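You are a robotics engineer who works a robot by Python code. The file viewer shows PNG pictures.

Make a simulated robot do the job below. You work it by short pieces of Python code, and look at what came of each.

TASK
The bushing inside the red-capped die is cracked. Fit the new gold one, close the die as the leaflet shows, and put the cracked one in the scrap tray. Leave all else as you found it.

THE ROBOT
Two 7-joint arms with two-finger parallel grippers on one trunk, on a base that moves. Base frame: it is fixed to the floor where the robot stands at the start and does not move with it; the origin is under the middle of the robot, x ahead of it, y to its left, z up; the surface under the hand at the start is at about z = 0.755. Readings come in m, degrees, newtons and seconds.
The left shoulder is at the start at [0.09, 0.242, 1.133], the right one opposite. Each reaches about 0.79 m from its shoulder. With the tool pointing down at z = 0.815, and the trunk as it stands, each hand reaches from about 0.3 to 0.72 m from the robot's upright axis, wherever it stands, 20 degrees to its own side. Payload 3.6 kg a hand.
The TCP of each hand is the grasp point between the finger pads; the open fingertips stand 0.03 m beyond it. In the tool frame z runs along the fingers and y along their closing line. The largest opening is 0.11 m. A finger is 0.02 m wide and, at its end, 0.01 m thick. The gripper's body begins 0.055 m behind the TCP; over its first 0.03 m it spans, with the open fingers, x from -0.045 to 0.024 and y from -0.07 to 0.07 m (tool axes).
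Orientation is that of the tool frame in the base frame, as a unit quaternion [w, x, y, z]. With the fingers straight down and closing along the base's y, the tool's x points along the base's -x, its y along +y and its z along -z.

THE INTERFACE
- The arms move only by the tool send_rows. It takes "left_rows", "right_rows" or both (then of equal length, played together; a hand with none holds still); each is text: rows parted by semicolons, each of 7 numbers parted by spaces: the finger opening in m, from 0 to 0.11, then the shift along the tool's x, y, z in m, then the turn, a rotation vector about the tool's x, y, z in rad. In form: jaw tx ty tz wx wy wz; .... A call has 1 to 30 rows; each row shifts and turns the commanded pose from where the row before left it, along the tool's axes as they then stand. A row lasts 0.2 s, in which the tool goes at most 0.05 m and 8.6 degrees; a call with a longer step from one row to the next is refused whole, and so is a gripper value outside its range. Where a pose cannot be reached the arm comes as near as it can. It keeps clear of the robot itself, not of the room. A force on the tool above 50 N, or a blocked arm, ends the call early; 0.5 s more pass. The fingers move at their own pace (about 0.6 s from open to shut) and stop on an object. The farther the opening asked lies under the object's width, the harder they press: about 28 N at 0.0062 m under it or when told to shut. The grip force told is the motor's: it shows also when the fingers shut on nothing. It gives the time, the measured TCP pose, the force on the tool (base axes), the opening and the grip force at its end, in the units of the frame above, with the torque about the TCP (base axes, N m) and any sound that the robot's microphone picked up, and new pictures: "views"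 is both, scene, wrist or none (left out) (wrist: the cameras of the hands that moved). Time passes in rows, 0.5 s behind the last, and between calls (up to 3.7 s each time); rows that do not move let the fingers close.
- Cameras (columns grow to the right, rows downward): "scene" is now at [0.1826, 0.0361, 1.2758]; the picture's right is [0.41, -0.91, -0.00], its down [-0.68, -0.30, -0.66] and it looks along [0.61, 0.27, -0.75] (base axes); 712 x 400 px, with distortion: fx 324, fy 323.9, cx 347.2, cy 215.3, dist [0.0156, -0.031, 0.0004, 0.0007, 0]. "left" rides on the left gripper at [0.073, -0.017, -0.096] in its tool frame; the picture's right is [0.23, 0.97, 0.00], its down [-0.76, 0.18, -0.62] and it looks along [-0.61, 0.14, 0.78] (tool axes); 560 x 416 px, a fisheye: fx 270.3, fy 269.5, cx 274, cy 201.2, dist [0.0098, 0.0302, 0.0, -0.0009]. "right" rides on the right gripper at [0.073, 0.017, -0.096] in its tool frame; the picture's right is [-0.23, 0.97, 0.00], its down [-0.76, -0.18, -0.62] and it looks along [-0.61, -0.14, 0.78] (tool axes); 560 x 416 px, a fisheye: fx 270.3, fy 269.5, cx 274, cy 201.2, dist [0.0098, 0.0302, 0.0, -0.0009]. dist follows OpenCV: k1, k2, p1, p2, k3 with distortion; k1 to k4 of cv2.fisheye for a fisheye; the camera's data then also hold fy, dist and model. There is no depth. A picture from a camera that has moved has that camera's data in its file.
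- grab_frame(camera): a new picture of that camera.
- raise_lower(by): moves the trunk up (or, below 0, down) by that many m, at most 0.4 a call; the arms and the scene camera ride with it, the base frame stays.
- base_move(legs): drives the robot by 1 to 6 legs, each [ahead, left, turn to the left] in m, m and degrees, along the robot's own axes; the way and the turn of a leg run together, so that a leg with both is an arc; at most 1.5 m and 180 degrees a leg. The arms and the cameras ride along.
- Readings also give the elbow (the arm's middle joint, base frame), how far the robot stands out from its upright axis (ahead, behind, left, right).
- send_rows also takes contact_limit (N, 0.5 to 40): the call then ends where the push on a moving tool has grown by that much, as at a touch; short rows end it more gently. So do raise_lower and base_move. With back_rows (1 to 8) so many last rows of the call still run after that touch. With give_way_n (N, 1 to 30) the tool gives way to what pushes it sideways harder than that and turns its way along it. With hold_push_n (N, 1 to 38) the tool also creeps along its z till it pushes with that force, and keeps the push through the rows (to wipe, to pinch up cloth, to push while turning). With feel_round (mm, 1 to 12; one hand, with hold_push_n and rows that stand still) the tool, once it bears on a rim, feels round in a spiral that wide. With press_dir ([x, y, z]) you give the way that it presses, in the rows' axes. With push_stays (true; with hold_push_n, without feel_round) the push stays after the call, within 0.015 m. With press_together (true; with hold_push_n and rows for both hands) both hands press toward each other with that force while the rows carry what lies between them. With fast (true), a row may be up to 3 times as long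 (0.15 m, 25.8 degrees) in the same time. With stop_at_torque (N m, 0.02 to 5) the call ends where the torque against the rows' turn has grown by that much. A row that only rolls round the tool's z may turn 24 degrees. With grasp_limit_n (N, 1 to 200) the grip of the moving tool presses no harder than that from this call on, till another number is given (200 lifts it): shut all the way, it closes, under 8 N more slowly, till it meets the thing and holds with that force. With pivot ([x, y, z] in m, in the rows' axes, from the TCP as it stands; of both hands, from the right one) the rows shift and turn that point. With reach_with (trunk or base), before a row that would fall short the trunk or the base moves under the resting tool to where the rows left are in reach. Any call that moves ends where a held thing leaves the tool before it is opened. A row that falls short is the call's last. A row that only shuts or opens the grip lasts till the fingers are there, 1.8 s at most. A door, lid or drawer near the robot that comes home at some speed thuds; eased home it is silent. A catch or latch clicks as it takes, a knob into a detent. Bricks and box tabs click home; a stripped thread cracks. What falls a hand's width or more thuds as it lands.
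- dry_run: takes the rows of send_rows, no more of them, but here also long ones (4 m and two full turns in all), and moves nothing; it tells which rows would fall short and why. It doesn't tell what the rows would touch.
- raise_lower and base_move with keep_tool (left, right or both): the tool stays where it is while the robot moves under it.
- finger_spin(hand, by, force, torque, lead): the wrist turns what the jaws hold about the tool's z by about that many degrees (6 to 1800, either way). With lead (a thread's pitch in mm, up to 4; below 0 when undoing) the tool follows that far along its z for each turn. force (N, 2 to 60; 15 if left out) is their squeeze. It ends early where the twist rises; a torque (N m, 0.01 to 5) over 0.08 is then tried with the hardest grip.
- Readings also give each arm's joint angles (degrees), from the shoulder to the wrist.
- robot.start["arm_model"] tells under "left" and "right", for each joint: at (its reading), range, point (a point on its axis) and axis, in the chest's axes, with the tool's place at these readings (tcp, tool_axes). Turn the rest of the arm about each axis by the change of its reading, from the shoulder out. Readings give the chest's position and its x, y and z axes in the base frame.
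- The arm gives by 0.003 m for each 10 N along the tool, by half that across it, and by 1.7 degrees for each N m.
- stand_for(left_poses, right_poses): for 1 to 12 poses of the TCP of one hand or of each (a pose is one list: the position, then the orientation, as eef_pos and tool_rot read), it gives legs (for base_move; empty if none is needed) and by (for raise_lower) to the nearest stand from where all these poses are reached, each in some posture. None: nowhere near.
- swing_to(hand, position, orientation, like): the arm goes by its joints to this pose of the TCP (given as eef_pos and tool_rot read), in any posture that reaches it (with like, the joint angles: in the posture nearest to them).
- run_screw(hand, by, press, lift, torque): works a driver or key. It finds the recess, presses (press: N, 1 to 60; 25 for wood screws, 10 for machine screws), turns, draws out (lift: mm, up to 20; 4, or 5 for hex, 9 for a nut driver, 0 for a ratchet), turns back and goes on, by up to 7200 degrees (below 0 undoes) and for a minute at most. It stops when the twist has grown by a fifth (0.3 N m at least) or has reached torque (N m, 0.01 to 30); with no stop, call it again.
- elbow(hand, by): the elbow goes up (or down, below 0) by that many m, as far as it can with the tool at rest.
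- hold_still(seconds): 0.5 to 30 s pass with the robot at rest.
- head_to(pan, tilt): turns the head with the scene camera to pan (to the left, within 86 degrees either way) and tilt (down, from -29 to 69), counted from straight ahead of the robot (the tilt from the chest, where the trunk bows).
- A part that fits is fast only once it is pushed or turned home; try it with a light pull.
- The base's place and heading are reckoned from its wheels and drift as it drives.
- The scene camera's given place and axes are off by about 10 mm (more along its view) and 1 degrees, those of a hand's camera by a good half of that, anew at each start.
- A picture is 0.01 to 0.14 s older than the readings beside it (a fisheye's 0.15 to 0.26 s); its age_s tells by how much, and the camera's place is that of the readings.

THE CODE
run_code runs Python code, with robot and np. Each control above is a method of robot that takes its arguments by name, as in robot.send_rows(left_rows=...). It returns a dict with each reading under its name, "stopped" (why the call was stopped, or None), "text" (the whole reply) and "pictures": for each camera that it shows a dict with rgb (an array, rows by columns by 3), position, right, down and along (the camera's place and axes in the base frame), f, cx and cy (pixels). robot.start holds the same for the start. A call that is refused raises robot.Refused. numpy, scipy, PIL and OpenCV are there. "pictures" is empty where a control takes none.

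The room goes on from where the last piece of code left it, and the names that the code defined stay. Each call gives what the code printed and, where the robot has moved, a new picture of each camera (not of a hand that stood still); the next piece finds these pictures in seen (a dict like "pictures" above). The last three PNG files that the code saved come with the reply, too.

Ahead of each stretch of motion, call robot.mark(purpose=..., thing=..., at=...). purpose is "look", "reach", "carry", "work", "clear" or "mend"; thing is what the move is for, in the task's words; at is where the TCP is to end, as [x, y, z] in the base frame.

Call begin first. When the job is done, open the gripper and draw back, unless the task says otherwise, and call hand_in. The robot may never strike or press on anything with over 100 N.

Request:
begin()

```text
The code runs in /workdir/runs/start0.
time_s: 0.0
left_eef_pos: [0.4417, 0.3355, 1.0188]
left_tool_rot: [0.0, 0.0, 1.0, 0.0]
left_contact_force: [0.3, 0.2, -0.2]
left_moment: [-0.02, 0.02, 0.01]
left_gripper_width: 0.1099
left_grasp_force: 0.1
left_joint angles: [-17.8, 126.2, 26.9, 115.3, 140.5, -84.3, 62.7]
left_elbow: [0.2075, 0.4855, 1.2901]
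right_eef_pos: [0.4935, -0.0257, 0.9905]
right_tool_rot: [0.0, 0.0, 1.0, 0.001]
right_contact_force: [-0.3, 0.3, -0.7]
right_moment: [-0.01, 0.03, 0.0]
right_gripper_width: 0.1102
right_grasp_force: 0.1
right_joint angles: [119.8, 14.5, -105.0, 92.0, -101.0, 95.4, -135.2]
right_elbow: [0.3886, -0.2918, 1.2226]
trunk travel left (down, up): [-0.25, 0.513]
robot x, y, heading: [0.0006, -0.0012, 0.2]
stands out: [0.553, 0.27, 0.565, 0.357]
chest position: [0.0718, 0.0006, 1.1366]
chest axes: [[0.9805, 0.0, -0.1965], [0.0, 1.0, -0.0001], [0.1965, 0.0001, 0.9805]]
head pan, tilt: [24.0, 48.3]
at 0 s; pictures: scene, right, left
```

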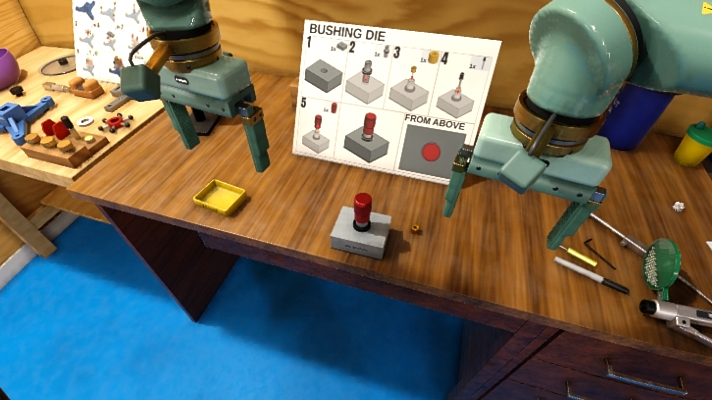

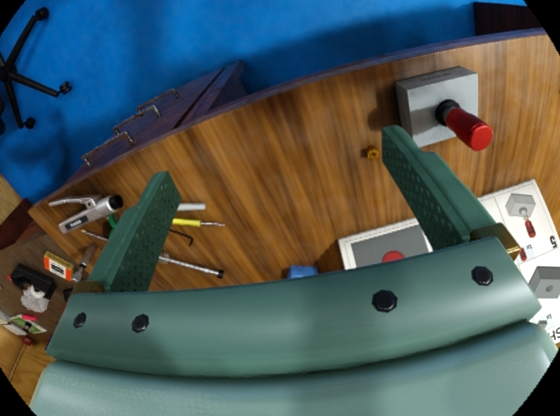

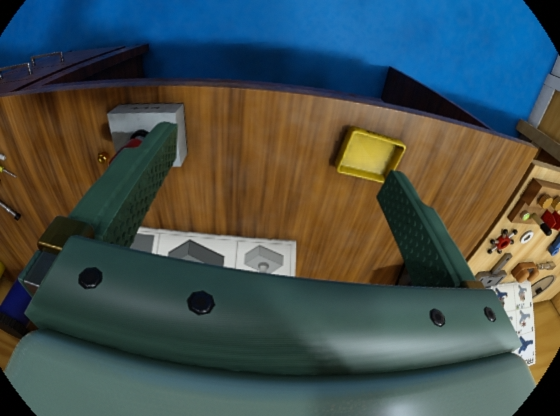

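```python
import cv2, os
from PIL import Image
print(robot.start.keys())
P=robot.start['pictures']
for k,v in P.items():
    print(k,{a:(b if a!='rgb' else b.shape) for a,b in v.items()})
def crop(img,x0,y0,x1,y1,s,name):
    c=img[y0:y1,x0:x1]
    c=cv2.resize(c,None,fx=s,fy=s,interpolation=cv2.INTER_CUBIC)
    Image.fromarray(c).save(name)
sc=P['scene']['rgb']
crop(sc,285,10,510,190,5,'leaf.png')
crop(sc,320,180,440,270,8,'die.png')
crop(P['right']['rgb'],350,50,520,180,6,'r.png')
print(robot.start['arm_model'])
```

```text
dict_keys(['stopped', 'text', 'time_s', 'left_eef_pos', 'left_tool_rot', 'left_contact_force', 'left_moment', 'left_gripper_width', 'left_grasp_force', 'left_joint angles', 'left_elbow', 'right_eef_pos', 'right_tool_rot', 'right_contact_force', 'right_moment', 'right_gripper_width', 'right_grasp_force', 'right_joint angles', 'right_elbow', 'trunk travel left (down, up)', 'robot x, y, heading', 'stands out', 'chest position', 'chest axes', 'head pan, tilt', 'pictures', 'arm_model'])
scene {'position': array([0.1826, 0.0361, 1.2758]), 'right': array([ 4.064e-01, -9.137e-01, -1.000e-04]), 'down': array([-0.6829, -0.3037, -0.6644]), 'along': array([ 0.607 ,  0.2701, -0.7474]), 'f': 324.0, 'cx': 347.2, 'cy': 215.3, 'fy': 323.9, 'dist': array([ 0.0156, -0.031 ,  0.0004,  0.0007,  0.    ]), 'model': 'radial', 'age_s': 0.049, 'rgb': (400, 712, 3)}
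right {'position': array([ 0.4195, -0.0101,  1.0867]), 'right': array([ 2.259e-01,  9.742e-01, -6.000e-04]), 'down': array([ 0.7628, -0.1765,  0.622 ]), 'along': array([ 0.6059, -0.1409, -0.783 ]), 'f': 270.3, 'cx': 274.0, 'cy': 201.2, 'fy': 269.5, 'dist': array([ 0.0098,  0.0302,  0.    , -0.0009]), 'model': 'fisheye', 'age_s': 0.203, 'rgb': (416, 560, 3)}
left {'position': array([0.3694, 0.3159, 1.1139]), 'right': array([-2.272e-01,  9.738e-01,  2.000e-04]), 'down': array([0.761 , 0.1775, 0.6239]), 'along': array([ 0.6076,  0.1419, -0.7815]), 'f': 270.3, 'cx': 274.0, 'cy': 201.2, 'fy': 269.5, 'dist': array([ 0.0098,  0.0302,  0.    , -0.0009]), 'model': 'fisheye', 'age_s': 0.249, 'rgb': (416, 560, 3)}
{'left': {'at': [-17.81, 126.19, 26.87, 115.34, 140.45, -84.25, 62.7], 'range': [[-66.0, 170.0], [-23.0, 147.0], [-147.0, 147.0], [2.0, 144.0], [-164.0, 164.0], [-164.0, 164.0], [-172.0, 172.0]], 'point': [[0.0193, 0.1735, 0.0002], [0.0193, 0.2415, 0.0002], [0.0362, 0.3171, 0.0528], [0.1035, 0.4855, 0.1779], [0.1932, 0.4494, 0.1777], [0.3481, 0.3345, 0.1438], [0.359, 0.3346, 0.0899]], 'axis': [[0.0, -1.0, -0.0001], [0.9523, 0.0001, -0.3053], [-0.1802, -0.807, -0.5624], [0.2106, 0.5268, -0.8235], [-0.7912, 0.5866, 0.173], [-0.8529, -0.3975, 0.3384], [-0.1972, -0.0005, 0.9804]], 'slides': [False, False, False, False, False, False, False], 'tcp': [0.3856, 0.3346, -0.0425], 'tool_axes': [[-0.9804, -0.0002, -0.1972], [-0.0003, 1.0, 0.0005], [0.1972, 0.0005, -0.9804]]}, 'right': {'at': [119.81, 14.46, -105.0, 92.05, -100.97, 95.41, -135.22], 'range': [[-66.0, 170.0], [-23.0, 147.0], [-147.0, 147.0], [2.0, 144.0], [-164.0, 164.0], [-164.0, 164.0], [-172.0, 172.0]], 'point': [[0.0193, -0.1738, 0.0001], [0.0193, -0.2419, 0.0001], [0.0979, -0.2653, 0.0452], [0.2912, -0.2925, 0.1474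], [0.3444, -0.2119, 0.1501], [0.4047, -0.0271, 0.1263], [0.4155, -0.0271, 0.0724]], 'axis': [[0.0, -1.0, -0.0001], [0.4976, 0.0001, -0.8674], [0.8399, -0.2498, 0.4818], [-0.4245, 0.2505, 0.8701], [0.3078, 0.9437, -0.1215], [-0.5, 0.6145, -0.6102], [0.1963, -0.0001, -0.9806]], 'slides': [False, False, False, False, False, False, False], 'tcp': [0.442, -0.0271, -0.06], 'tool_axes': [[-0.9806, -0.0001, -0.1963], [-0.0001, 1.0, -0.0001], [0.1963, -0.0001, -0.9806]]}}
at 0 s; pictures: leaf.png, die.png, r.png
```

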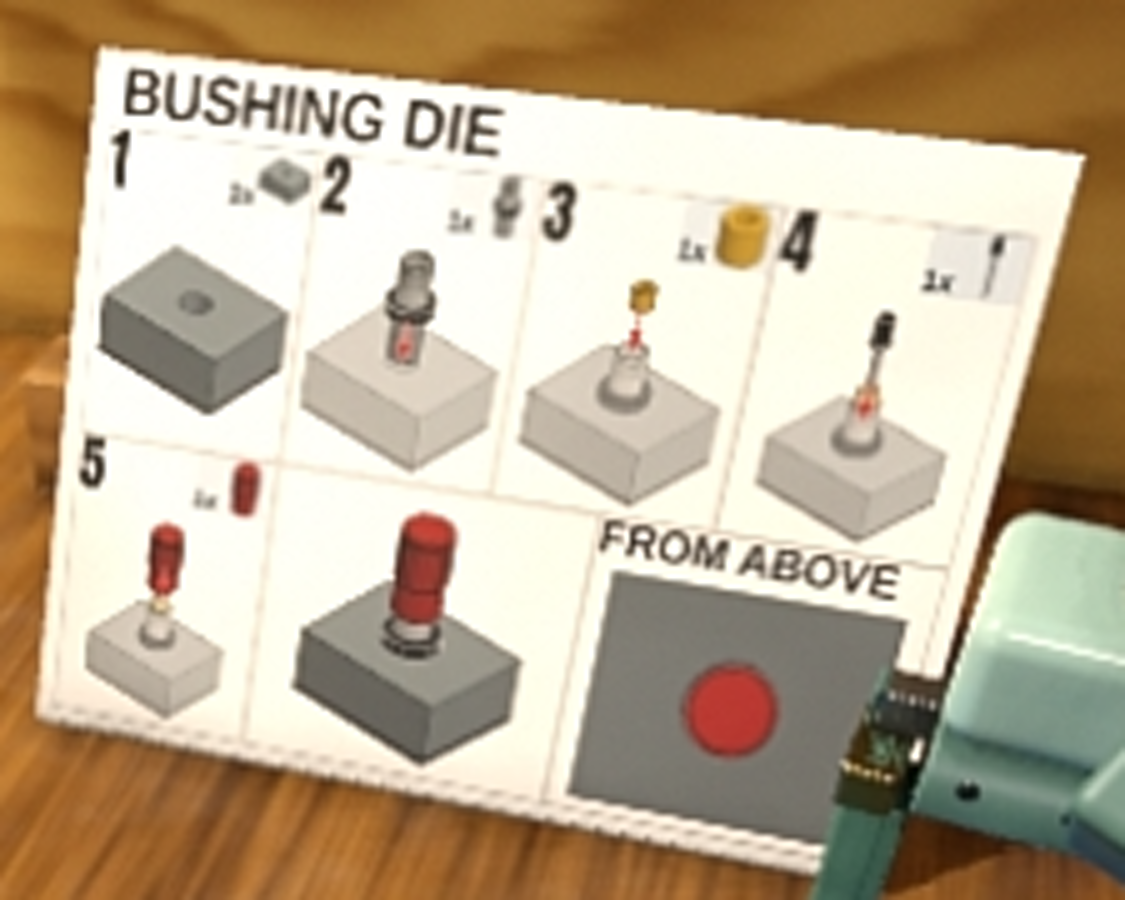

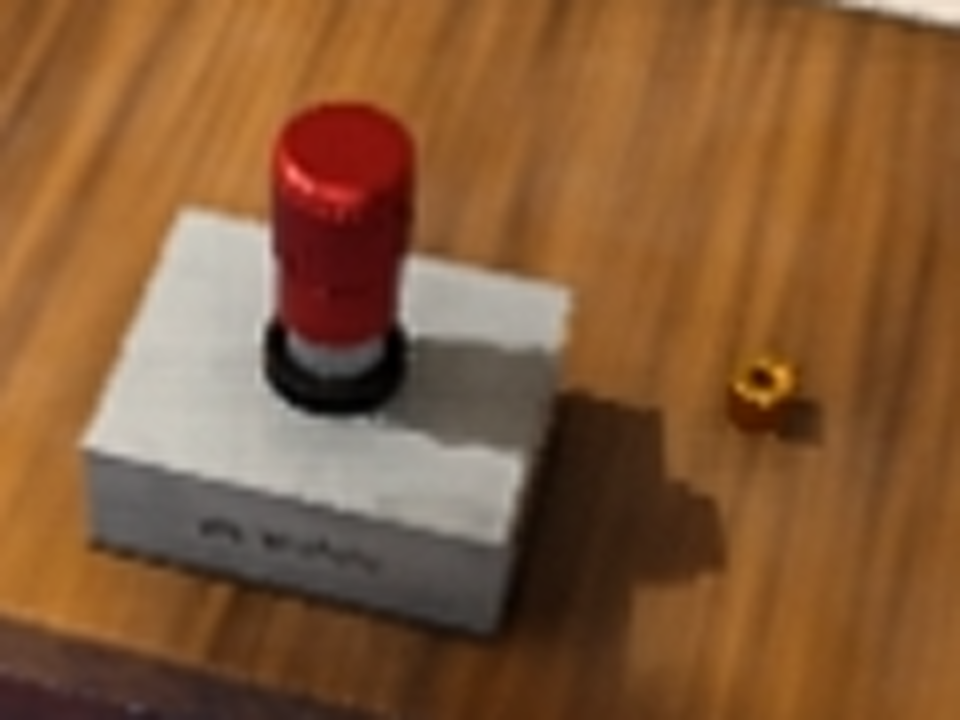

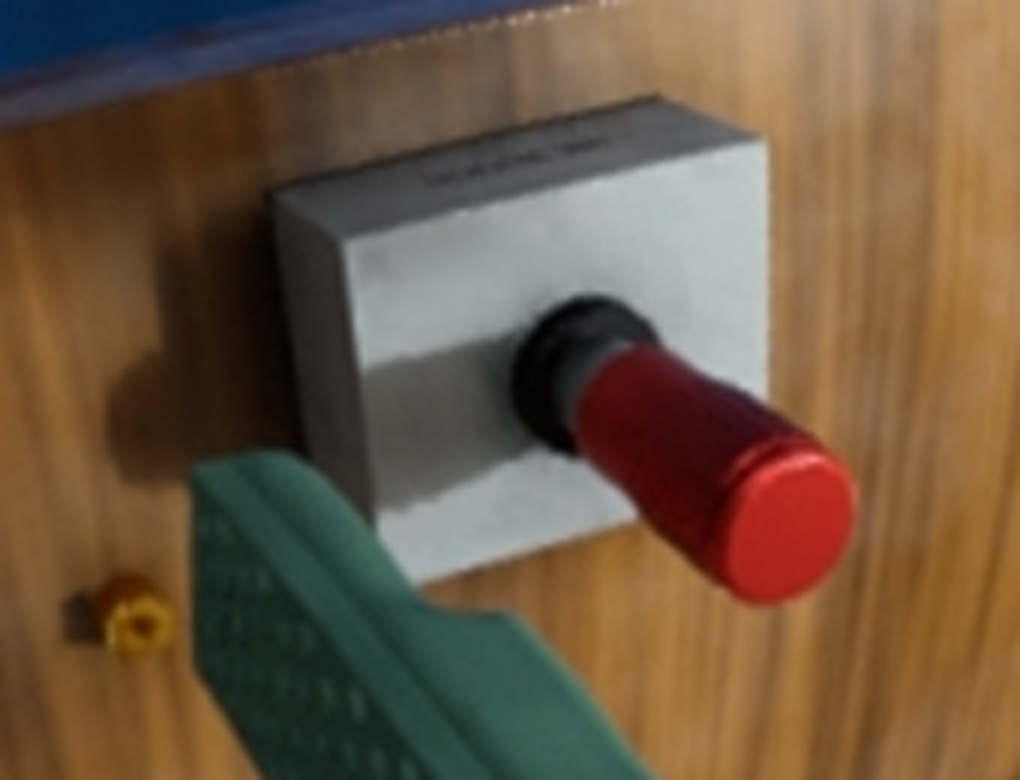

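```python
from scipy.spatial.transform import Rotation as Rot
def Kof(c): return np.array([[c['f'],0,c['cx']],[0,c.get('fy',c['f']),c['cy']],[0,0,1.]])
def Rof(c):
    R=np.array([c['right'],c['down'],c['along']],float).T
    u,s,vt=np.linalg.svd(R); return u@vt
def ray(c,u,v):
    p=np.array([[[u,v]]],float)
    if c['model']=='fisheye': n=cv2.fisheye.undistortPoints(p,Kof(c),np.array(c['dist'],float))[0,0]
    else: n=cv2.undistortPoints(p,Kof(c),np.array(c['dist'],float))[0,0]
    d=Rof(c)@np.array([n[0],n[1],1.]); return np.array(c['position'],float),d/np.linalg.norm(d)
def proj(c,X):
    X=np.atleast_2d(np.array(X,float)); q=(X-c['position'])@Rof(c)
    q=q.reshape(-1,1,3)
    if c['model']=='fisheye': p,_=cv2.fisheye.projectPoints(q,np.zeros(3),np.zeros(3),Kof(c),np.array(c['dist'],float))
    else: p,_=cv2.projectPoints(q,np.zeros(3),np.zeros(3),Kof(c),np.array(c['dist'],float))
    return p.reshape(-1,2)
def onz(c,u,v,z):
    o,d=ray(c,u,v); return o+d*(z-o[2])/d[2]
def tri(*obs):
    A=np.zeros((3,3));b=np.zeros(3);R=[]
    for c,u,v in obs:
        o,d=ray(c,u,v);M=np.eye(3)-np.outer(d,d);A+=M;b+=M@o;R.append((M,o))
    X=np.linalg.solve(A,b); return X,[round(float(np.linalg.norm(M@(X-o))),4) for M,o in R]
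def cp(x0,y0,s,px,py): return (x0+(px+.5)/s-.5,y0+(py+.5)/s-.5)
S0,R0,L0=P['scene'],P['right'],P['left']
np.set_printoptions(precision=4,suppress=True)
s=lambda a,b:(S0,*cp(320,180,8,a,b)); r=lambda a,b:(R0,*cp(350,50,6,a,b))
print('cap top',tri(s(345,145),r(790,527)))
print('bush top',tri(s(764,378),r(138,625)))
print('blk near right top',tri(s(505,542),r(345,240)))
print('blk near left top',tri(s(83,445),r(765,140)))
print('blk near right bot',tri(s(497,635),r(272,192)))
print('blk near left bot',tri(s(90,545),r(660,97)))
print('blk far right top',tri(s(572,290),r(383,592)))
crop(L0['rgb'],80,90,200,180,8,'l.png')
crop(L0['rgb'],320,110,420,200,8,'l2.png')
crop(sc,180,165,260,230,10,'tray.png')
```

```text
cap top (array([0.546 , 0.1689, 0.8841]), [0.0016, 0.0016])
bush top (array([0.6013, 0.0783, 0.7914]), [0.0009, 0.0009])
blk near right top (array([0.5129, 0.115 , 0.8152]), [0.0006, 0.0006])
blk near left top (array([0.5023, 0.2124, 0.8105]), [0.0012, 0.0012])
blk near right bot (array([0.5121, 0.114 , 0.7819]), [0.0, 0.0])
blk near left bot (array([0.502 , 0.2121, 0.7731]), [0.0007, 0.0007])
blk far right top (array([0.5894, 0.1256, 0.8139]), [0.001, 0.001])
at 0 s; pictures: l.png, l2.png, tray.png
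```

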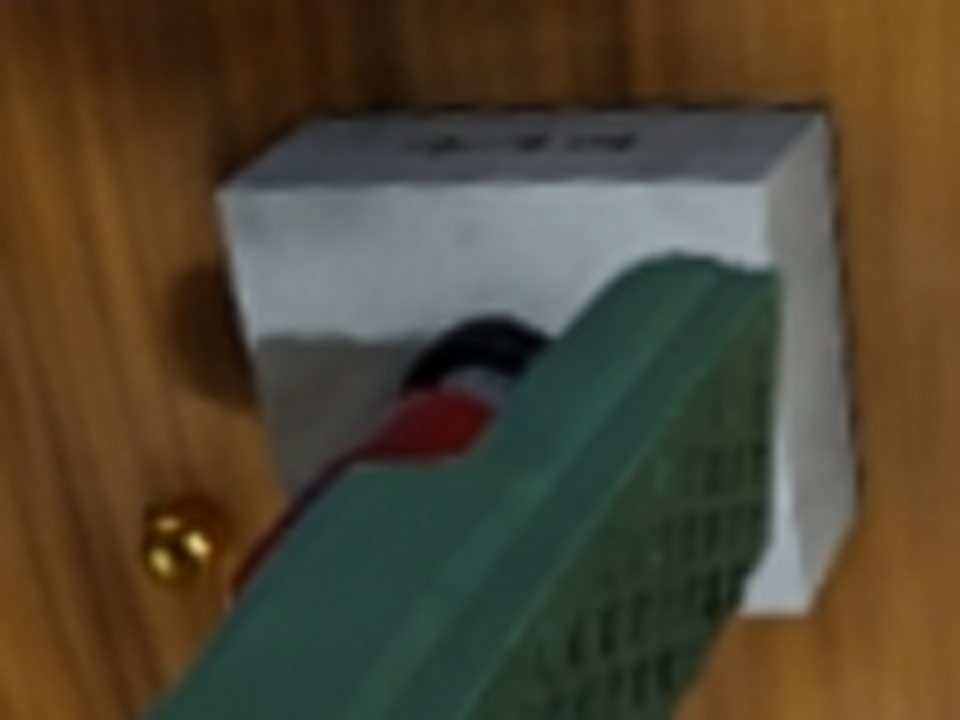

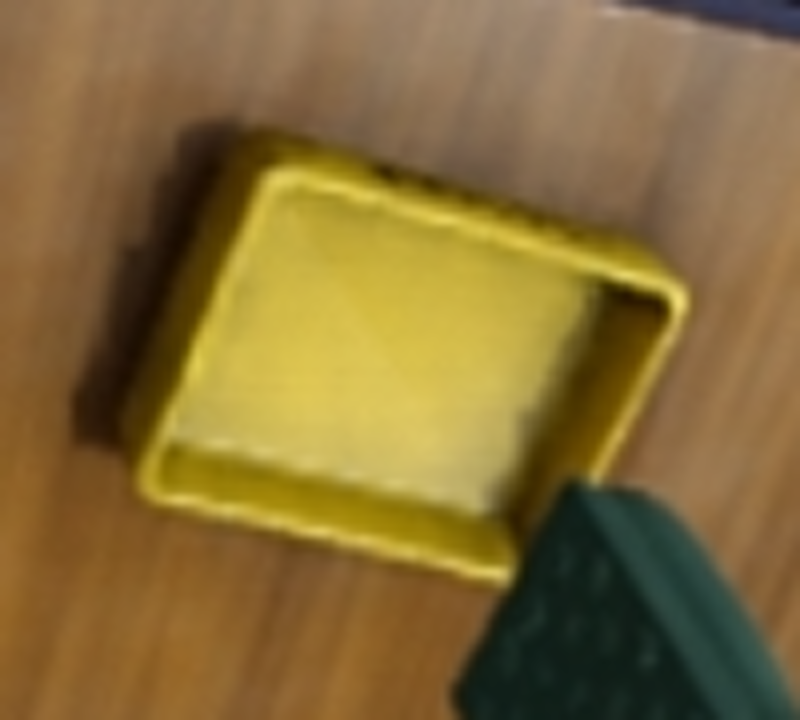

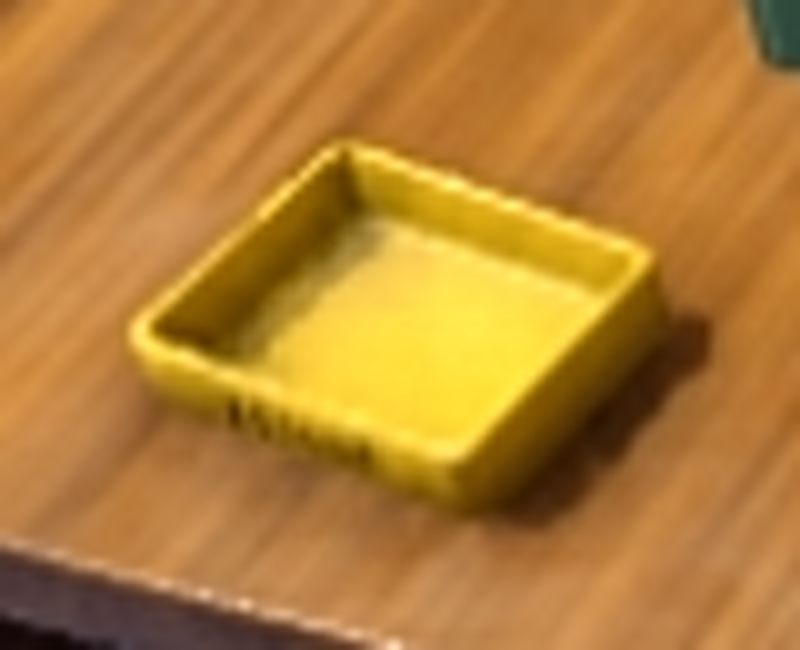

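```python
def grab(cam,n=6):
    ims=[]
    for i in range(n):
        g=robot.grab_frame(camera=cam)['pictures'][cam]; ims.append(g['rgb'].astype(np.float32))
    g=dict(g); g['rgb']=np.clip(np.mean(ims,0),0,255).astype(np.uint8); return g
S0a=grab('scene',8)
def crop(img,x0,y0,x1,y1,s,name,sharp=0,gam=1):
    c=img[y0:y1,x0:x1].astype(np.float32)
    c=cv2.resize(c,None,fx=s,fy=s,interpolation=cv2.INTER_LANCZOS4)
    if sharp: c=c+sharp*(c-cv2.GaussianBlur(c,(0,0),s*0.9))
    c=255*(np.clip(c,0,255)/255)**gam
    Image.fromarray(c.astype(np.uint8)).save(name)
crop(S0a['rgb'],340,35,500,125,8,'leaf1.png',1.0,1.5)
crop(S0a['rgb'],295,95,410,170,10,'leaf2.png',1.0,1.3)
crop(S0a['rgb'],0,0,712,400,2,'s.png')
```

```text
at 0 s; pictures: leaf1.png, leaf2.png, s.png
```

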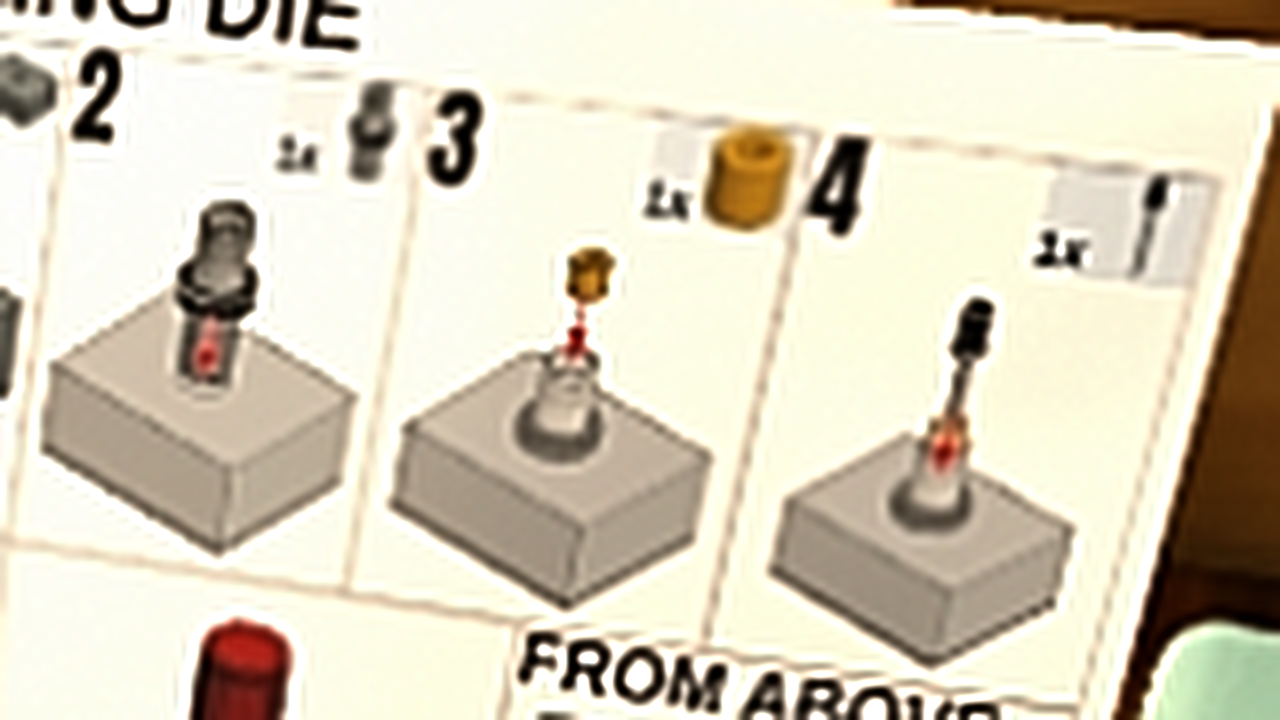

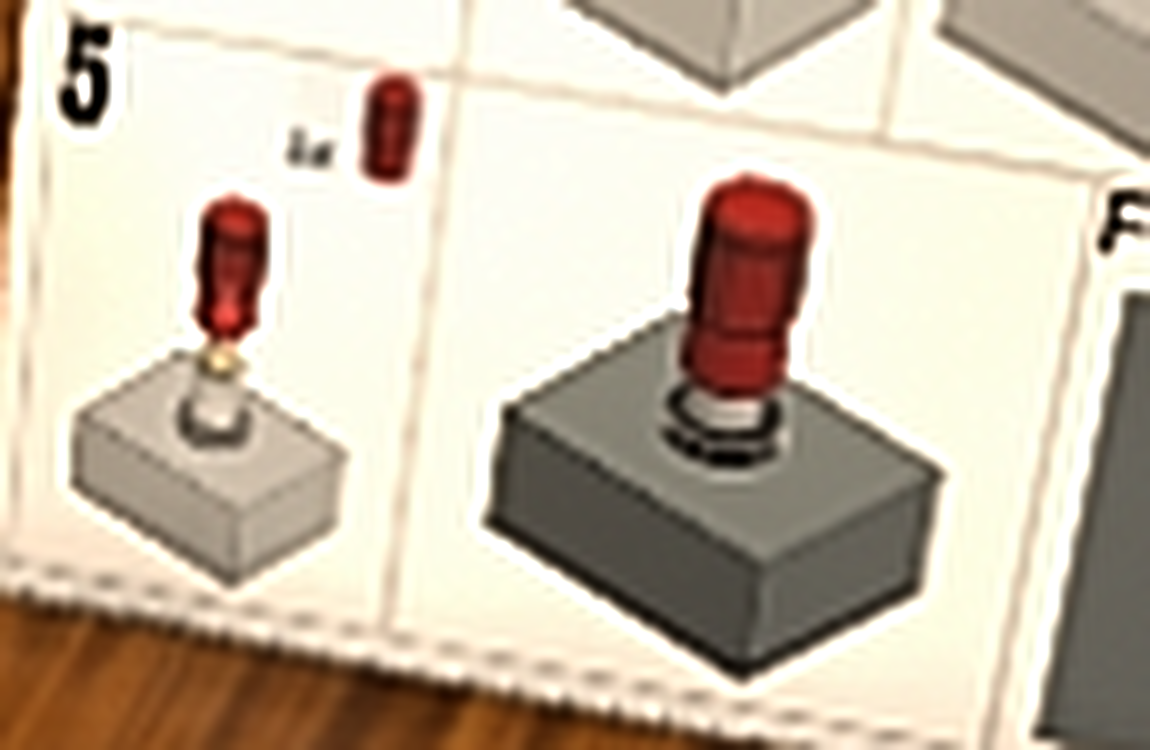

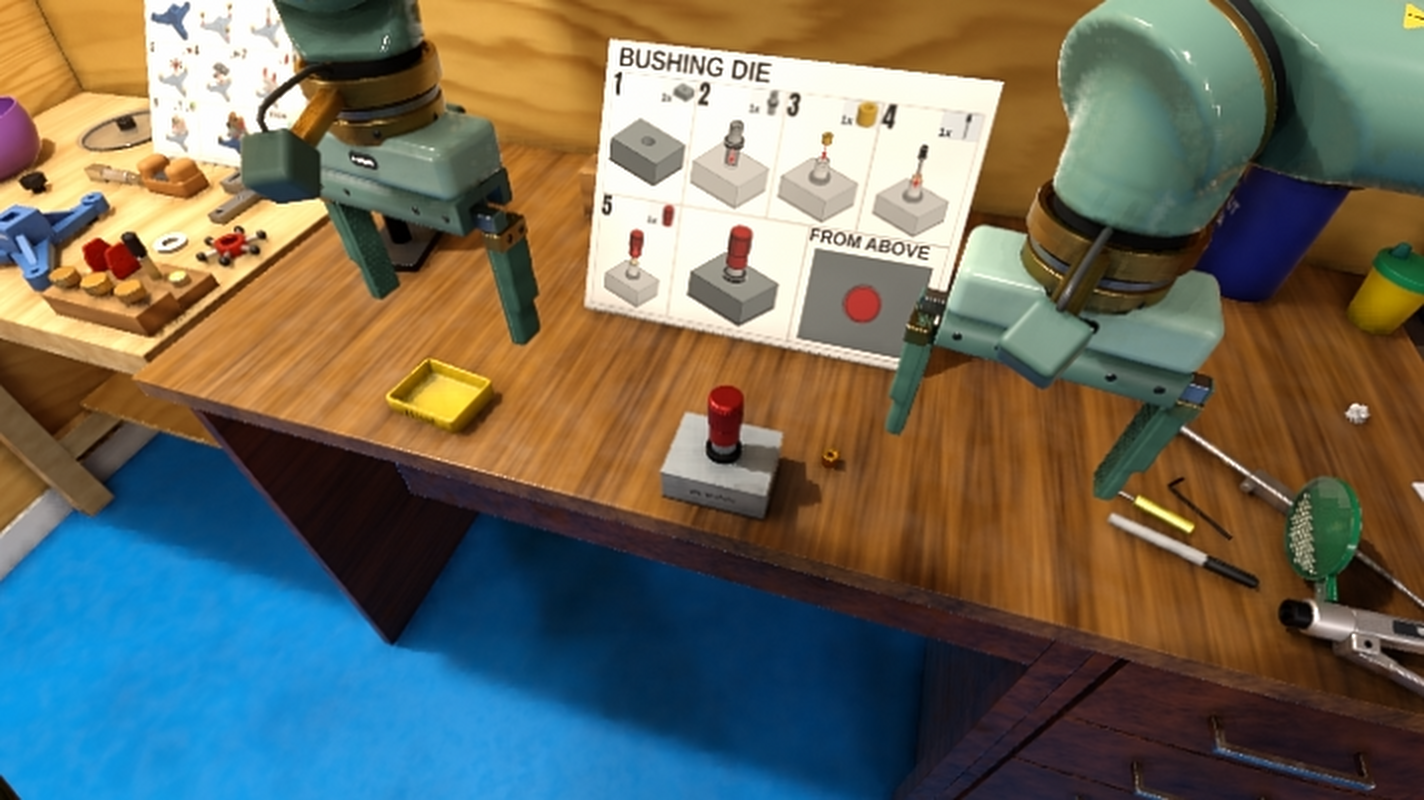

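```python
L0a=grab('left',6); R0a=grab('right',6)
def gcrop(c,x0,y0,x1,y1,s,name,pts=None,gam=1,sharp=0):
    img=c['rgb']
    a=cv2.resize(img[y0:y1,x0:x1].astype(np.float32),None,fx=s,fy=s,interpolation=cv2.INTER_CUBIC)
    if sharp: a=a+sharp*(a-cv2.GaussianBlur(a,(0,0),s*0.9))
    a=(255*(np.clip(a,0,255)/255)**gam).astype(np.uint8).copy()
    if pts is not None:
        for u,v in pts:
            cv2.circle(a,(int(round(((u-x0+.5)*s-.5)*16)),int(round(((v-y0+.5)*s-.5)*16))),24,(0,255,255),-1,cv2.LINE_AA,4)
    if name: Image.fromarray(a).save(name)
    return a
a=[gcrop(S0a,175,125,215,160,12,None,gam=.8),gcrop(S0a,240,145,280,180,12,None,gam=.8)]
b=[gcrop(S0a,430,190,470,225,12,None,gam=.8),gcrop(S0a,535,220,575,255,12,None,gam=.8)]
Image.fromarray(np.vstack([np.hstack(a),np.hstack(b)])).save('tips.png')
gcrop(L0a,0,0,560,416,2,'l.png',gam=.8);gcrop(R0a,0,0,560,416,2,'r.png',gam=.8)
```

```text
at 0 s; pictures: tips.png, l.png, r.png
```

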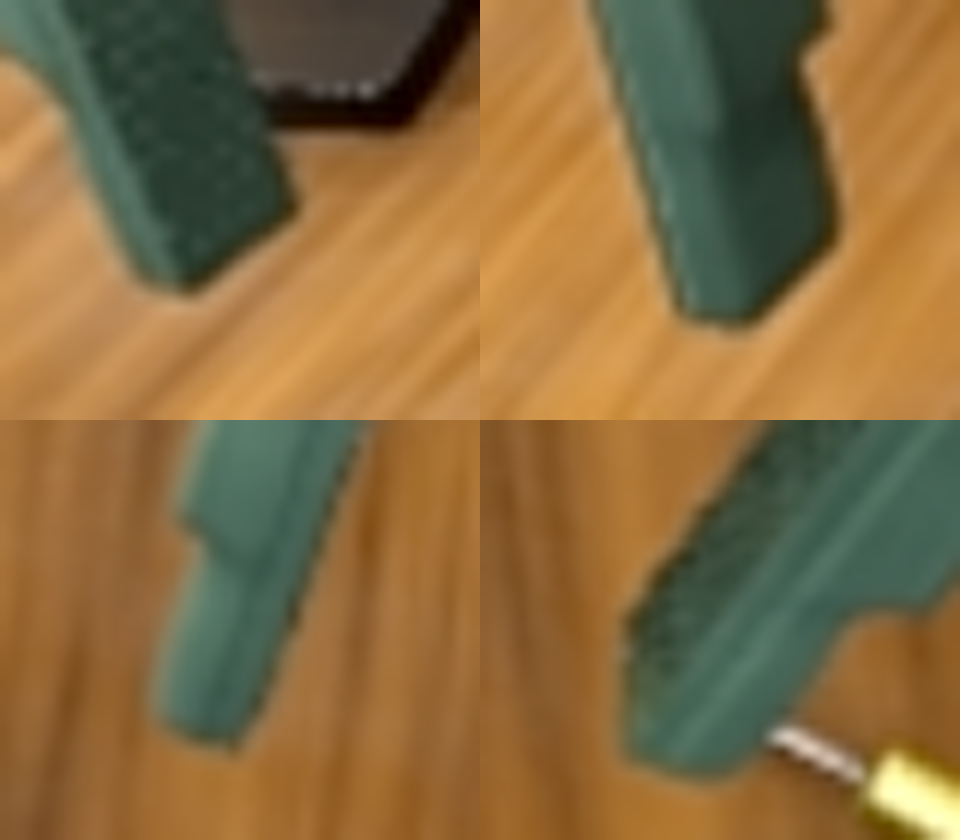

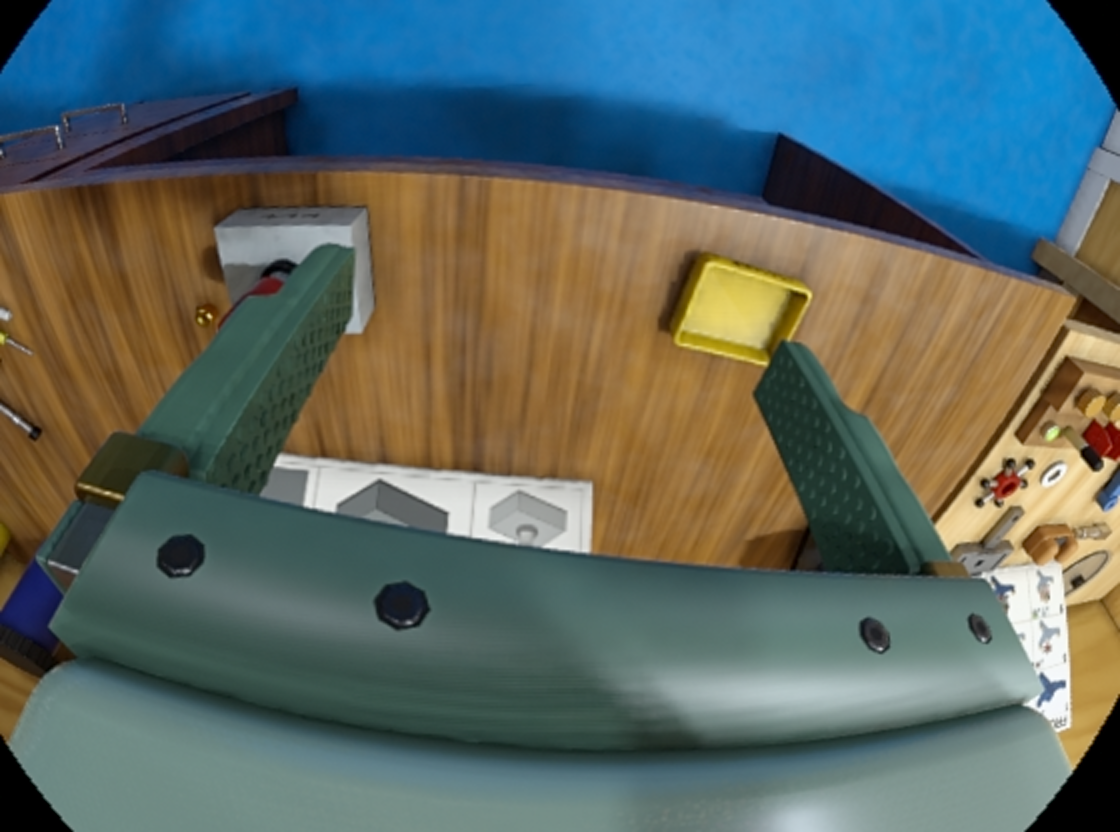

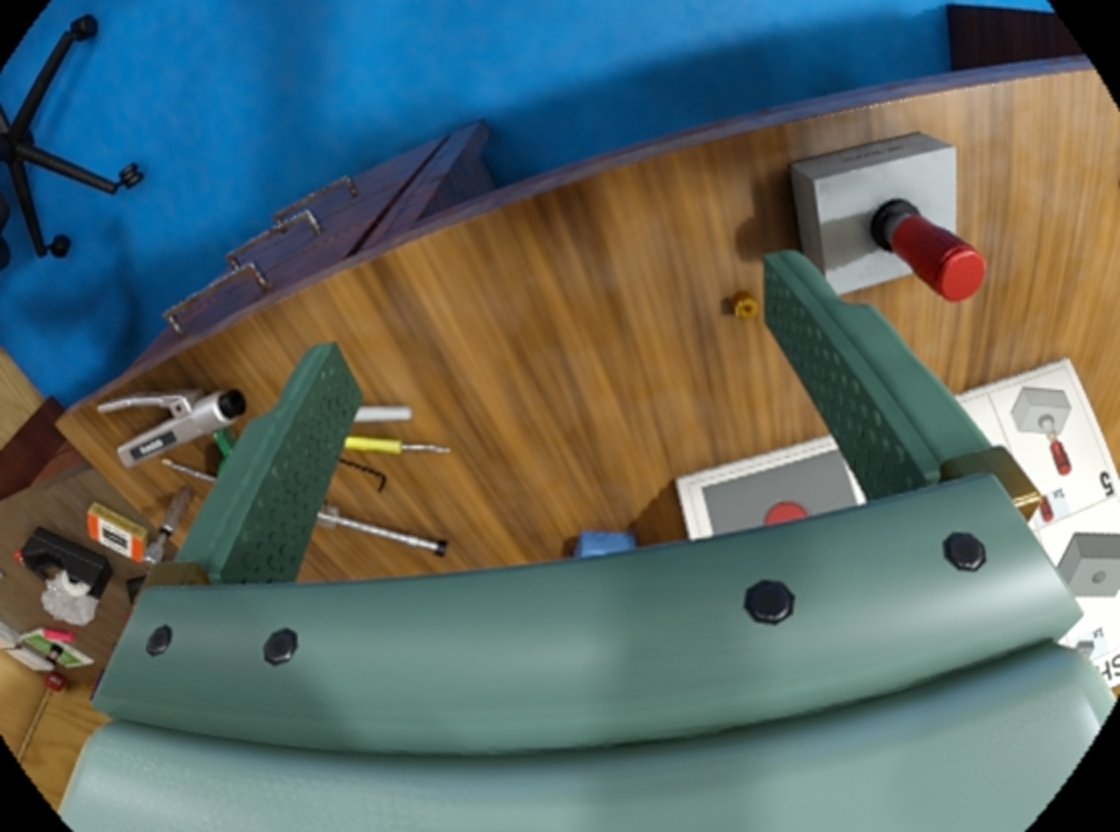

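```python
a=[gcrop(L0a,145,112,195,172,10,None,gam=.6),gcrop(L0a,365,160,415,220,10,None,gam=.6)]
b=[gcrop(R0a,140,160,190,220,10,None,gam=.6),gcrop(R0a,370,115,420,175,10,None,gam=.6)]
Image.fromarray(np.vstack([np.hstack(a),np.hstack(b)])).save('tips.png')
def tool_of(res,h):
    q=res[h+'_tool_rot']; return np.array(res[h+'_eef_pos'],float),Rot.from_quat([q[1],q[2],q[3],q[0]]).as_matrix()
TL0=tool_of(robot.start,'left');TR0=tool_of(robot.start,'right')
for c,T in((L0a,TL0),(R0a,TR0)):
    print(T[1].T@(c['position']-T[0]))
    print(proj(c,[T[0]+T[1]@np.array([x,y,.03]) for y in(-.055,.055) for x in(.01,-.01)]))
    print(proj(S0a,[T[0]+T[1]@np.array([x,y,.03]) for y in(-.055,.055) for x in(.01,-.01)]))
g=robot.grab_frame(camera='left'); print(g['text'])
```

```text
[ 0.0723 -0.0196 -0.0951]
[[179.5269 129.714 ]
 [178.0328 162.1652]
 [376.6439 170.7437]
 [362.8394 197.6197]]
[[255.5684 175.0286]
 [264.0155 166.1581]
 [190.8213 154.1533]
 [200.3906 146.3651]]
[ 0.074   0.0158 -0.0962]
[[179.1104 170.9998]
 [192.4177 197.8572]
 [375.2882 131.4622]
 [376.2175 163.4015]]
[[539.5446 248.5183]
 [540.3102 236.3932]
 [447.3581 219.9623]
 [450.6836 209.491 ]]
taken
at 0 s; pictures: tips.png
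```

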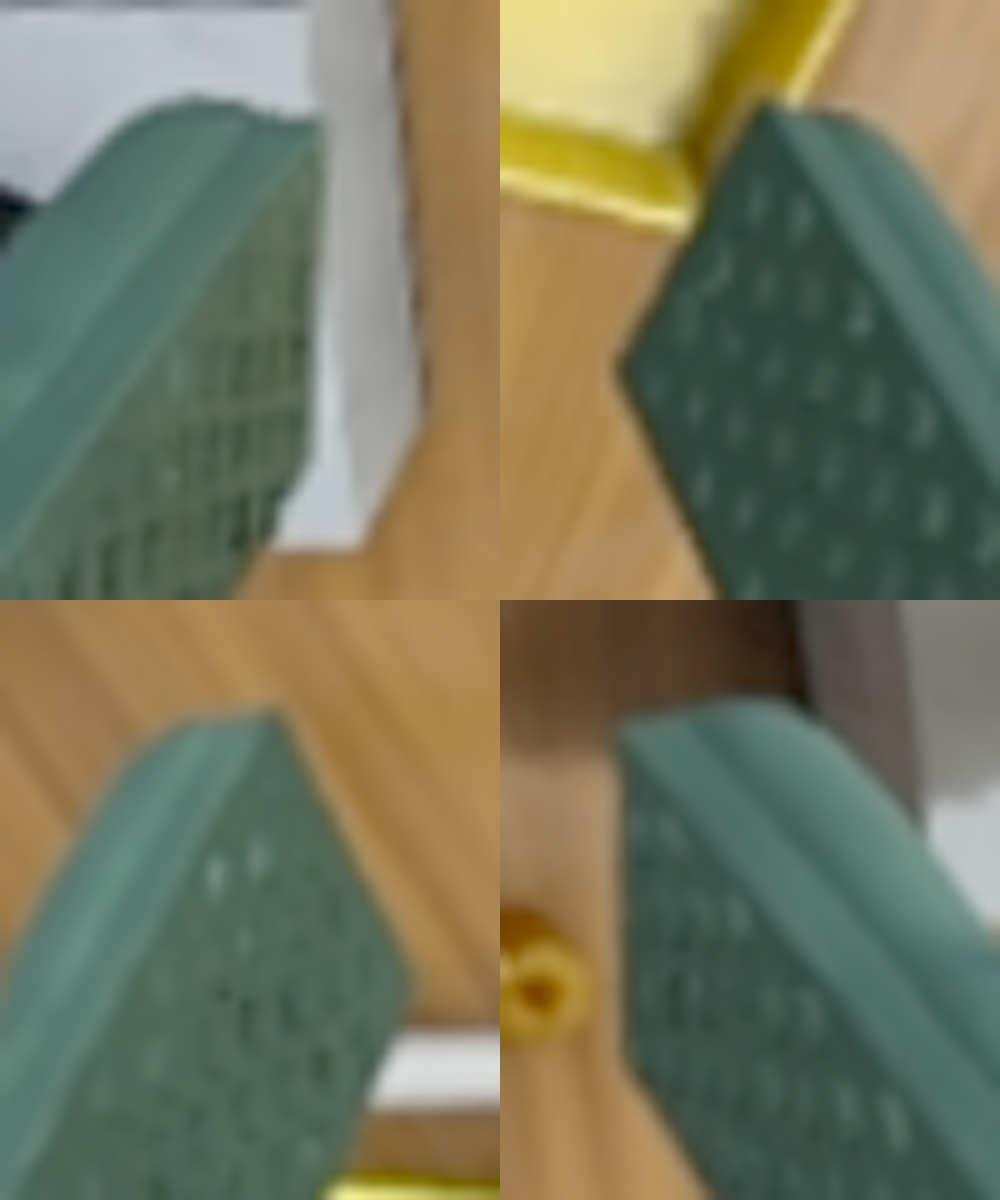

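```python
from scipy.optimize import least_squares
def corr(c,e):
    R=Rof(c); d=dict(c); R2=R@Rot.from_rotvec(e[3:]).as_matrix()
    d['position']=np.array(c['position'])+R@e[:3]; d['right'],d['down'],d['along']=R2.T; return d
def handcam(c,T,h):
    # nominal camera placed on the measured tool
    d=dict(c); p,R=NOM[h]; d['position']=T[0]+T[1]@p; d['right'],d['down'],d['along']=(T[1]@R).T; return d
NOM={'left':(TL0[1].T@(L0a['position']-TL0[0]),TL0[1].T@Rof(L0a)),'right':(TR0[1].T@(R0a['position']-TR0[0]),TR0[1].T@Rof(R0a))}
print(NOM)
views={'S0':('scene',S0a,None),'L0':('left',L0a,TL0),'R0':('right',R0a,TR0)}
obs=[] # view, name, u,v, sigma
def add(v,x0,y0,s,sig=0.6,**k):
    for n,(a,b) in k.items(): obs.append((v,n,*cp(x0,y0,s,a,b),sig))
add('S0',320,180,8,cap=(345,146),bush=(764,378),NRt=(505,542),NLt=(81,445),NRb=(497,637),NLb=(88,547),FRt=(573,290),FLt=(185,207))
add('R0',350,50,6,cap=(790,527),bush=(138,625),NRt=(345,240),NLt=(766,140),NRb=(271,192),NLb=(660,96))
add('L0',80,90,8,NRt=(218,192),NLt=(764,183),NRb=(326,116),NLb=(826,108),FLt=(808,613),FLb=(860,515),bush=(176,547))
add('S0',180,165,10,1.0,tNL=(138,338),tNR=(455,462),tFR=(645,252),tFL=(345,147))
add('L0',320,110,8,1.0,tNL=(682,292),tNR=(275,175),tFR=(148,490))
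add('S0',0,0,2,1.0,lfL=(584,308),tabL=(135,377),sd=(1119,492),hexk=(1183,479))
add('L0',0,0,2,1.0,lfL=(592,481),tabL=(1076,296),sd=(32,354))
add('R0',0,0,2,1.0,lfL=(1068,358),sd=(450,451),hexk=(381,490))
# tool-fixed points: (hand, kind, sx, sy)
tobs=[('L0','left','tip',1,-1,177.25,123.55),('L0','left','tip',-1,-1,175.75,158.05),('L0','left','tip',1,1,391.35,169.25),('L0','left','tip',-1,1,376.05,196.75),
('R0','right','tip',1,-1,167.25,170.05),('R0','right','tip',-1,-1,180.85,198.55),('R0','right','tip',1,1,381.25,126.75),('R0','right','tip',-1,1,382.05,160.55),
('S0','left','tip',1,1,*cp(175,125,12,192,297)),('S0','left','tip',-1,1,*cp(175,125,12,300,212)),('S0','left','tip',1,-1,*cp(240,145,12,678-480,318)),
('S0','right','tip',1,1,*cp(430,190,12,238,753-420)),('S0','right','tip',1,-1,*cp(535,220,12,622-480,760-420)),('S0','right','tip',-1,-1,*cp(535,220,12,622-480,620-420))]
for v,h,pp in(('L0','left',[(181,555),(402,605),(875,634),(980,628)]),('R0','right',[(159,640),(280,646),(770,601),(965,551)])):
    for (a,b),kind,sy in zip(pp,['s2','s1','s1','s2'],[-1,-1,1,1]): tobs.append((v,h,kind,1,sy,*cp(0,0,2,a,b)))
TOOL={('S0','left'):TL0,('S0','right'):TR0,('L0','left'):TL0,('R0','right'):TR0}
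def blockpts(b):
    cx,cy,yaw,lx,ly,zb,zt=b; Rz=Rot.from_euler('z',yaw).as_matrix(); o={}
    for a,sx in(('N',-1),('F',1)):
        for c_,sy in(('R',-1),('L',1)):
            for d,z in(('b',zb),('t',zt)): o[a+c_+d]=Rz@np.array([sx*lx/2,sy*ly/2,0])+[cx,cy,z]
    return o
def solve(verbose=True,ztab=(0.755,0.004)):
    bn=list(blockpts([0]*7))
    names=sorted({o[1] for o in obs}-set(bn))
    x0=[np.zeros(18),[0.55,0.168,0.1,0.08,0.1,0.76,0.8],[0.01,0.055,0.03],[0.024,0.025,-0.04,0.055]]
    for n in names:
        oo=[(views[v][1],u,w) for v,m,u,w,_ in obs if m==n]
        x0.append(tri(*oo)[0] if len(oo)>1 else onz(*oo[0],0.77))
    x0=np.concatenate(x0)
    def unpack(x):
        E={'scene':x[:6],'left':x[6:12],'right':x[12:18]}
        pts=blockpts(x[18:25]); pts.update({n:x[32+3*i:35+3*i] for i,n in enumerate(names)})
        return E,pts
    def res(x,det=False):
        E,pts=unpack(x); C={v:corr(c,E[k]) for v,(k,c,T) in views.items()}; r=[];D=[]
        for v,n,u,w,sg in obs:
            e=proj(C[v],pts[n])[0]-[u,w]; r+=list(e/sg); D.append((v,n,e))
        for v,h,kind,sx,sy,u,w in tobs:
            T=TOOL[(v,h)]
            p={'tip':[sx*x[25],sy*x[26],x[27]],'s1':[x[28],sy*x[29],x[30]],'s2':[x[28],sy*x[31],x[30]]}[kind]
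            e=proj(C[v],T[0]+T[1]@np.array(p))[0]-[u,w]; r+=list(e/(1.0 if kind=='tip' else 2.0)); D.append((v,h+kind,e))
        r+=list(x[:3]/[.007,.007,.012])+list(x[3:6]/.012)
        for i in(6,12): r+=list(x[i:i+3]/[.004,.004,.007])+list(x[i+3:i+6]/.007)
        r+=[(x[23]-ztab[0])/ztab[1],(x[25]-.01)/.001,(x[26]-.055)/.001,(x[27]-.03)/.005,(x[28]-.024)/.004]
        r+=[(pts['tabL'][2]-x[23])/.001]
        if det: return D
        return np.array(r)
    so=least_squares(res,x0,loss='soft_l1',x_scale=0.01)
    E,pts=unpack(so.x)
    if verbose:
        print('cost',so.cost); print(E); print('block',so.x[18:25],'tip',so.x[25:28],'scr',so.x[28:32])
        for n in names: print(n,pts[n])
        print([(v,n,np.round(e,1)) for v,n,e in res(so.x,True) if np.abs(e).max()>1.2])
    return E,pts,so.x
E,pts,xx=solve()
```

```text
{'left': (array([ 0.0723, -0.0196, -0.0951]), array([[ 0.2272, -0.7611, -0.6076],
       [ 0.9738,  0.1775,  0.1419],
       [-0.0002, -0.6239,  0.7815]])), 'right': (array([ 0.074 ,  0.0158, -0.0962]), array([[-0.2259, -0.7628, -0.6059],
       [ 0.9742, -0.1753, -0.1425],
       [ 0.0025, -0.6224,  0.7827]]))}
cost 25.043870944965505
{'scene': array([ 0.0056,  0.003 ,  0.0069,  0.0002, -0.015 , -0.0075]), 'left': array([-0.0048,  0.0009,  0.0095, -0.0017,  0.0068,  0.0023]), 'right': array([ 0.0009,  0.0005,  0.0098,  0.0001,  0.0069, -0.001 ])}
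block [0.5558 0.1764 0.1446 0.0797 0.0989 0.7579 0.7955] tip [0.0097 0.0561 0.0287] scr [ 0.0224  0.0255 -0.0653  0.0465]
bush [0.6175 0.085  0.767 ]
cap [0.5554 0.1759 0.8694]
hexk [ 0.7423 -0.2383  0.7559]
lfL [0.7309 0.4413 0.7592]
sd [ 0.7242 -0.1886  0.7338]
tFL [0.5545 0.5358 0.7795]
tFR [0.555  0.453  0.7799]
tNL [0.4903 0.5385 0.7766]
tNR [0.4917 0.4546 0.7746]
tabL [0.4028 0.8512 0.758 ]
[('S0', 'sd', array([-0.7, -1.5])), ('L0', 'sd', array([ 0.5, -1.2])), ('R0', 'sd', array([-11.6,   0.4]))]
at 0 s; pictures: none, as the robot has not moved
```

```python
obs=[o for o in obs if o[1]!='sd']
E,pts,xx=solve()
from scipy.spatial.transform import Slerp
from scipy.interpolate import CubicSpline, PchipInterpolator
DOWN=Rot.from_quat([0,1,0,0]).as_matrix()
def yawR(deg): return Rot.from_euler('z',deg,degrees=True).as_matrix()@DOWN
CMD={'left':[TL0[0].copy(),DOWN.copy(),0.11],'right':[TR0[0].copy(),DOWN.copy(),0.11]}
last=robot.start
def plan(h,wps,R=None,jaw=None,n=None,v=0.03,jawspan=(0,1),rspan=(0,1),smooth=0.0,start=None):
    p0,Ra,j0=start or CMD[h]
    Pn=np.array([p0]+[np.array(w,float) for w in wps])
    # dense polyline, corners rounded
    d=np.r_[0,np.cumsum(np.linalg.norm(np.diff(Pn,axis=0),axis=1))]+np.arange(len(Pn))*1e-9
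    ss=np.linspace(0,d[-1],400); Q=np.stack([np.interp(ss,d,Pn[:,i]) for i in range(3)],1)
    if smooth>0 and len(wps)>1:
        k=max(1,int(smooth/(d[-1]/399))); k=min(k,190)
        ext=np.vstack([2*Q[0]-Q[k:0:-1],Q,2*Q[-1]-Q[-2:-k-2:-1]]); w=np.hanning(2*k+1); w/=w.sum()
        Q=np.stack([np.convolve(ext[:,i],w,'valid') for i in range(3)],1)
    dd=np.r_[0,np.cumsum(np.linalg.norm(np.diff(Q,axis=0),axis=1))]+np.arange(400)*1e-12
    Rb=Ra if R is None else R; rv=Rot.from_matrix(Ra.T@Rb).as_rotvec()
    if n is None: n=int(max(2,np.ceil(dd[-1]/v),np.ceil(np.linalg.norm(rv)/0.085/(rspan[1]-rspan[0]))))
    t=np.arange(1,n+1)/n; u=0.25*t+0.75*(0.5-0.5*np.cos(np.pi*t))
    j1=j0 if jaw is None else jaw; out=[]
    for ui in u:
        p=np.array([np.interp(ui*dd[-1],dd,Q[:,i]) for i in range(3)])
        a=np.clip((ui-rspan[0])/(rspan[1]-rspan[0]),0,1); b=np.clip((ui-jawspan[0])/(jawspan[1]-jawspan[0]),0,1)
        out.append([p,Ra@Rot.from_rotvec(rv*a).as_matrix(),j0+(j1-j0)*b])
    return out
def torows(h,poses):
    p,R,j=CMD[h]; rows=[]
    for q,Rq,jq in poses:
        t=R.T@(q-p); w=Rot.from_matrix(R.T@Rq).as_rotvec()
        rows.append(' '.join('%.6f'%x for x in [jq,*t,*w])); p,R=q,Rq
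    return '; '.join(rows)
def show(r,hs=('left','right')):
    print('t',r['time_s'],'stopped',r['stopped'])
    for h in hs:
        T=tool_of(r,h)
        print(h,'pos',T[0],'cmd',CMD[h][0],'rot err',np.round(np.degrees(Rot.from_matrix(T[1]@CMD[h][1].T).as_rotvec()),2),'F',r[h+'_contact_force'],'M',r[h+'_moment'],'w',r[h+'_gripper_width'],'g',r[h+'_grasp_force'])
    ex=[l for l in r['text'].split('\n') if not any(l.startswith(k) for k in('time_s','left_','right_','trunk travel','robot x','stands out','chest','head pan'))]
    if ex: print(ex)
def go(left=None,right=None,**kw):
    global last
    a={};Pz={'left':left,'right':right}
    if left and right:
        n=max(len(left),len(right))
        for h in Pz: Pz[h]=Pz[h]+[Pz[h][-1]]*(n-len(Pz[h]))
    for h,p in Pz.items():
        if p: a[h+'_rows']=torows(h,p)
    r=robot.send_rows(**a,**kw); last=r
    for h,p in Pz.items():
        if p:
            CMD[h]=[p[-1][0].copy(),p[-1][1].copy(),p[-1][2]]
            if r['stopped'] or 'hold_push_n' in kw or 'give_way_n' in kw: CMD[h][0]=tool_of(r,h)[0]
    show(r,[h for h in Pz if Pz[h]]); return r
def dry(left=None,right=None):
    a={}
    for h,p in(('left',left),('right',right)):
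        if p: a[h+'_rows']=torows(h,p)
    print(robot.dry_run(**a)['text'])
def stay(h,jaw=None,n=1): 
    p,R,j=CMD[h]; return [[p.copy(),R.copy(),j if jaw is None else jaw] for i in range(n)]
pl=plan('left',[[0.5555,0.176,0.955],[0.5555,0.176,0.915]],jaw=0.06,smooth=0.04,v=0.026)
print(len(pl)); dry(left=pl)
```

```text
cost 11.666783339390442
{'scene': array([ 0.0034,  0.0028,  0.007 , -0.0003, -0.0109, -0.0064]), 'left': array([-0.0041,  0.0006,  0.0099, -0.0019,  0.0025,  0.0017]), 'right': array([ 0.0005,  0.0003,  0.0104,  0.0001,  0.0096, -0.0014])}
block [0.5552 0.1759 0.1434 0.0795 0.0987 0.759  0.7963] tip [0.0097 0.0559 0.029 ] scr [ 0.0231  0.025  -0.0652  0.0456]
bush [0.6163 0.0847 0.7688]
cap [0.5549 0.1755 0.8698]
hexk [ 0.7564 -0.2471  0.7419]
lfL [0.7282 0.4385 0.7619]
tFL [0.4736 0.4238 0.8877]
tFR [0.5549 0.4515 0.7805]
tNL [0.4902 0.536  0.7779]
tNR [0.4916 0.4531 0.7755]
tabL [0.4039 0.846  0.7591]
[]
10
left hand would fall short: row 9 (row 9: joint 1, 2 at its end (1 is at the shoulder); short by 0.01 m and 0.0 degrees; another posture of the arm reaches the last pose; with reach_with the robot looks for a place from which the rows are in reach)
at 0 s; pictures: scene
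```

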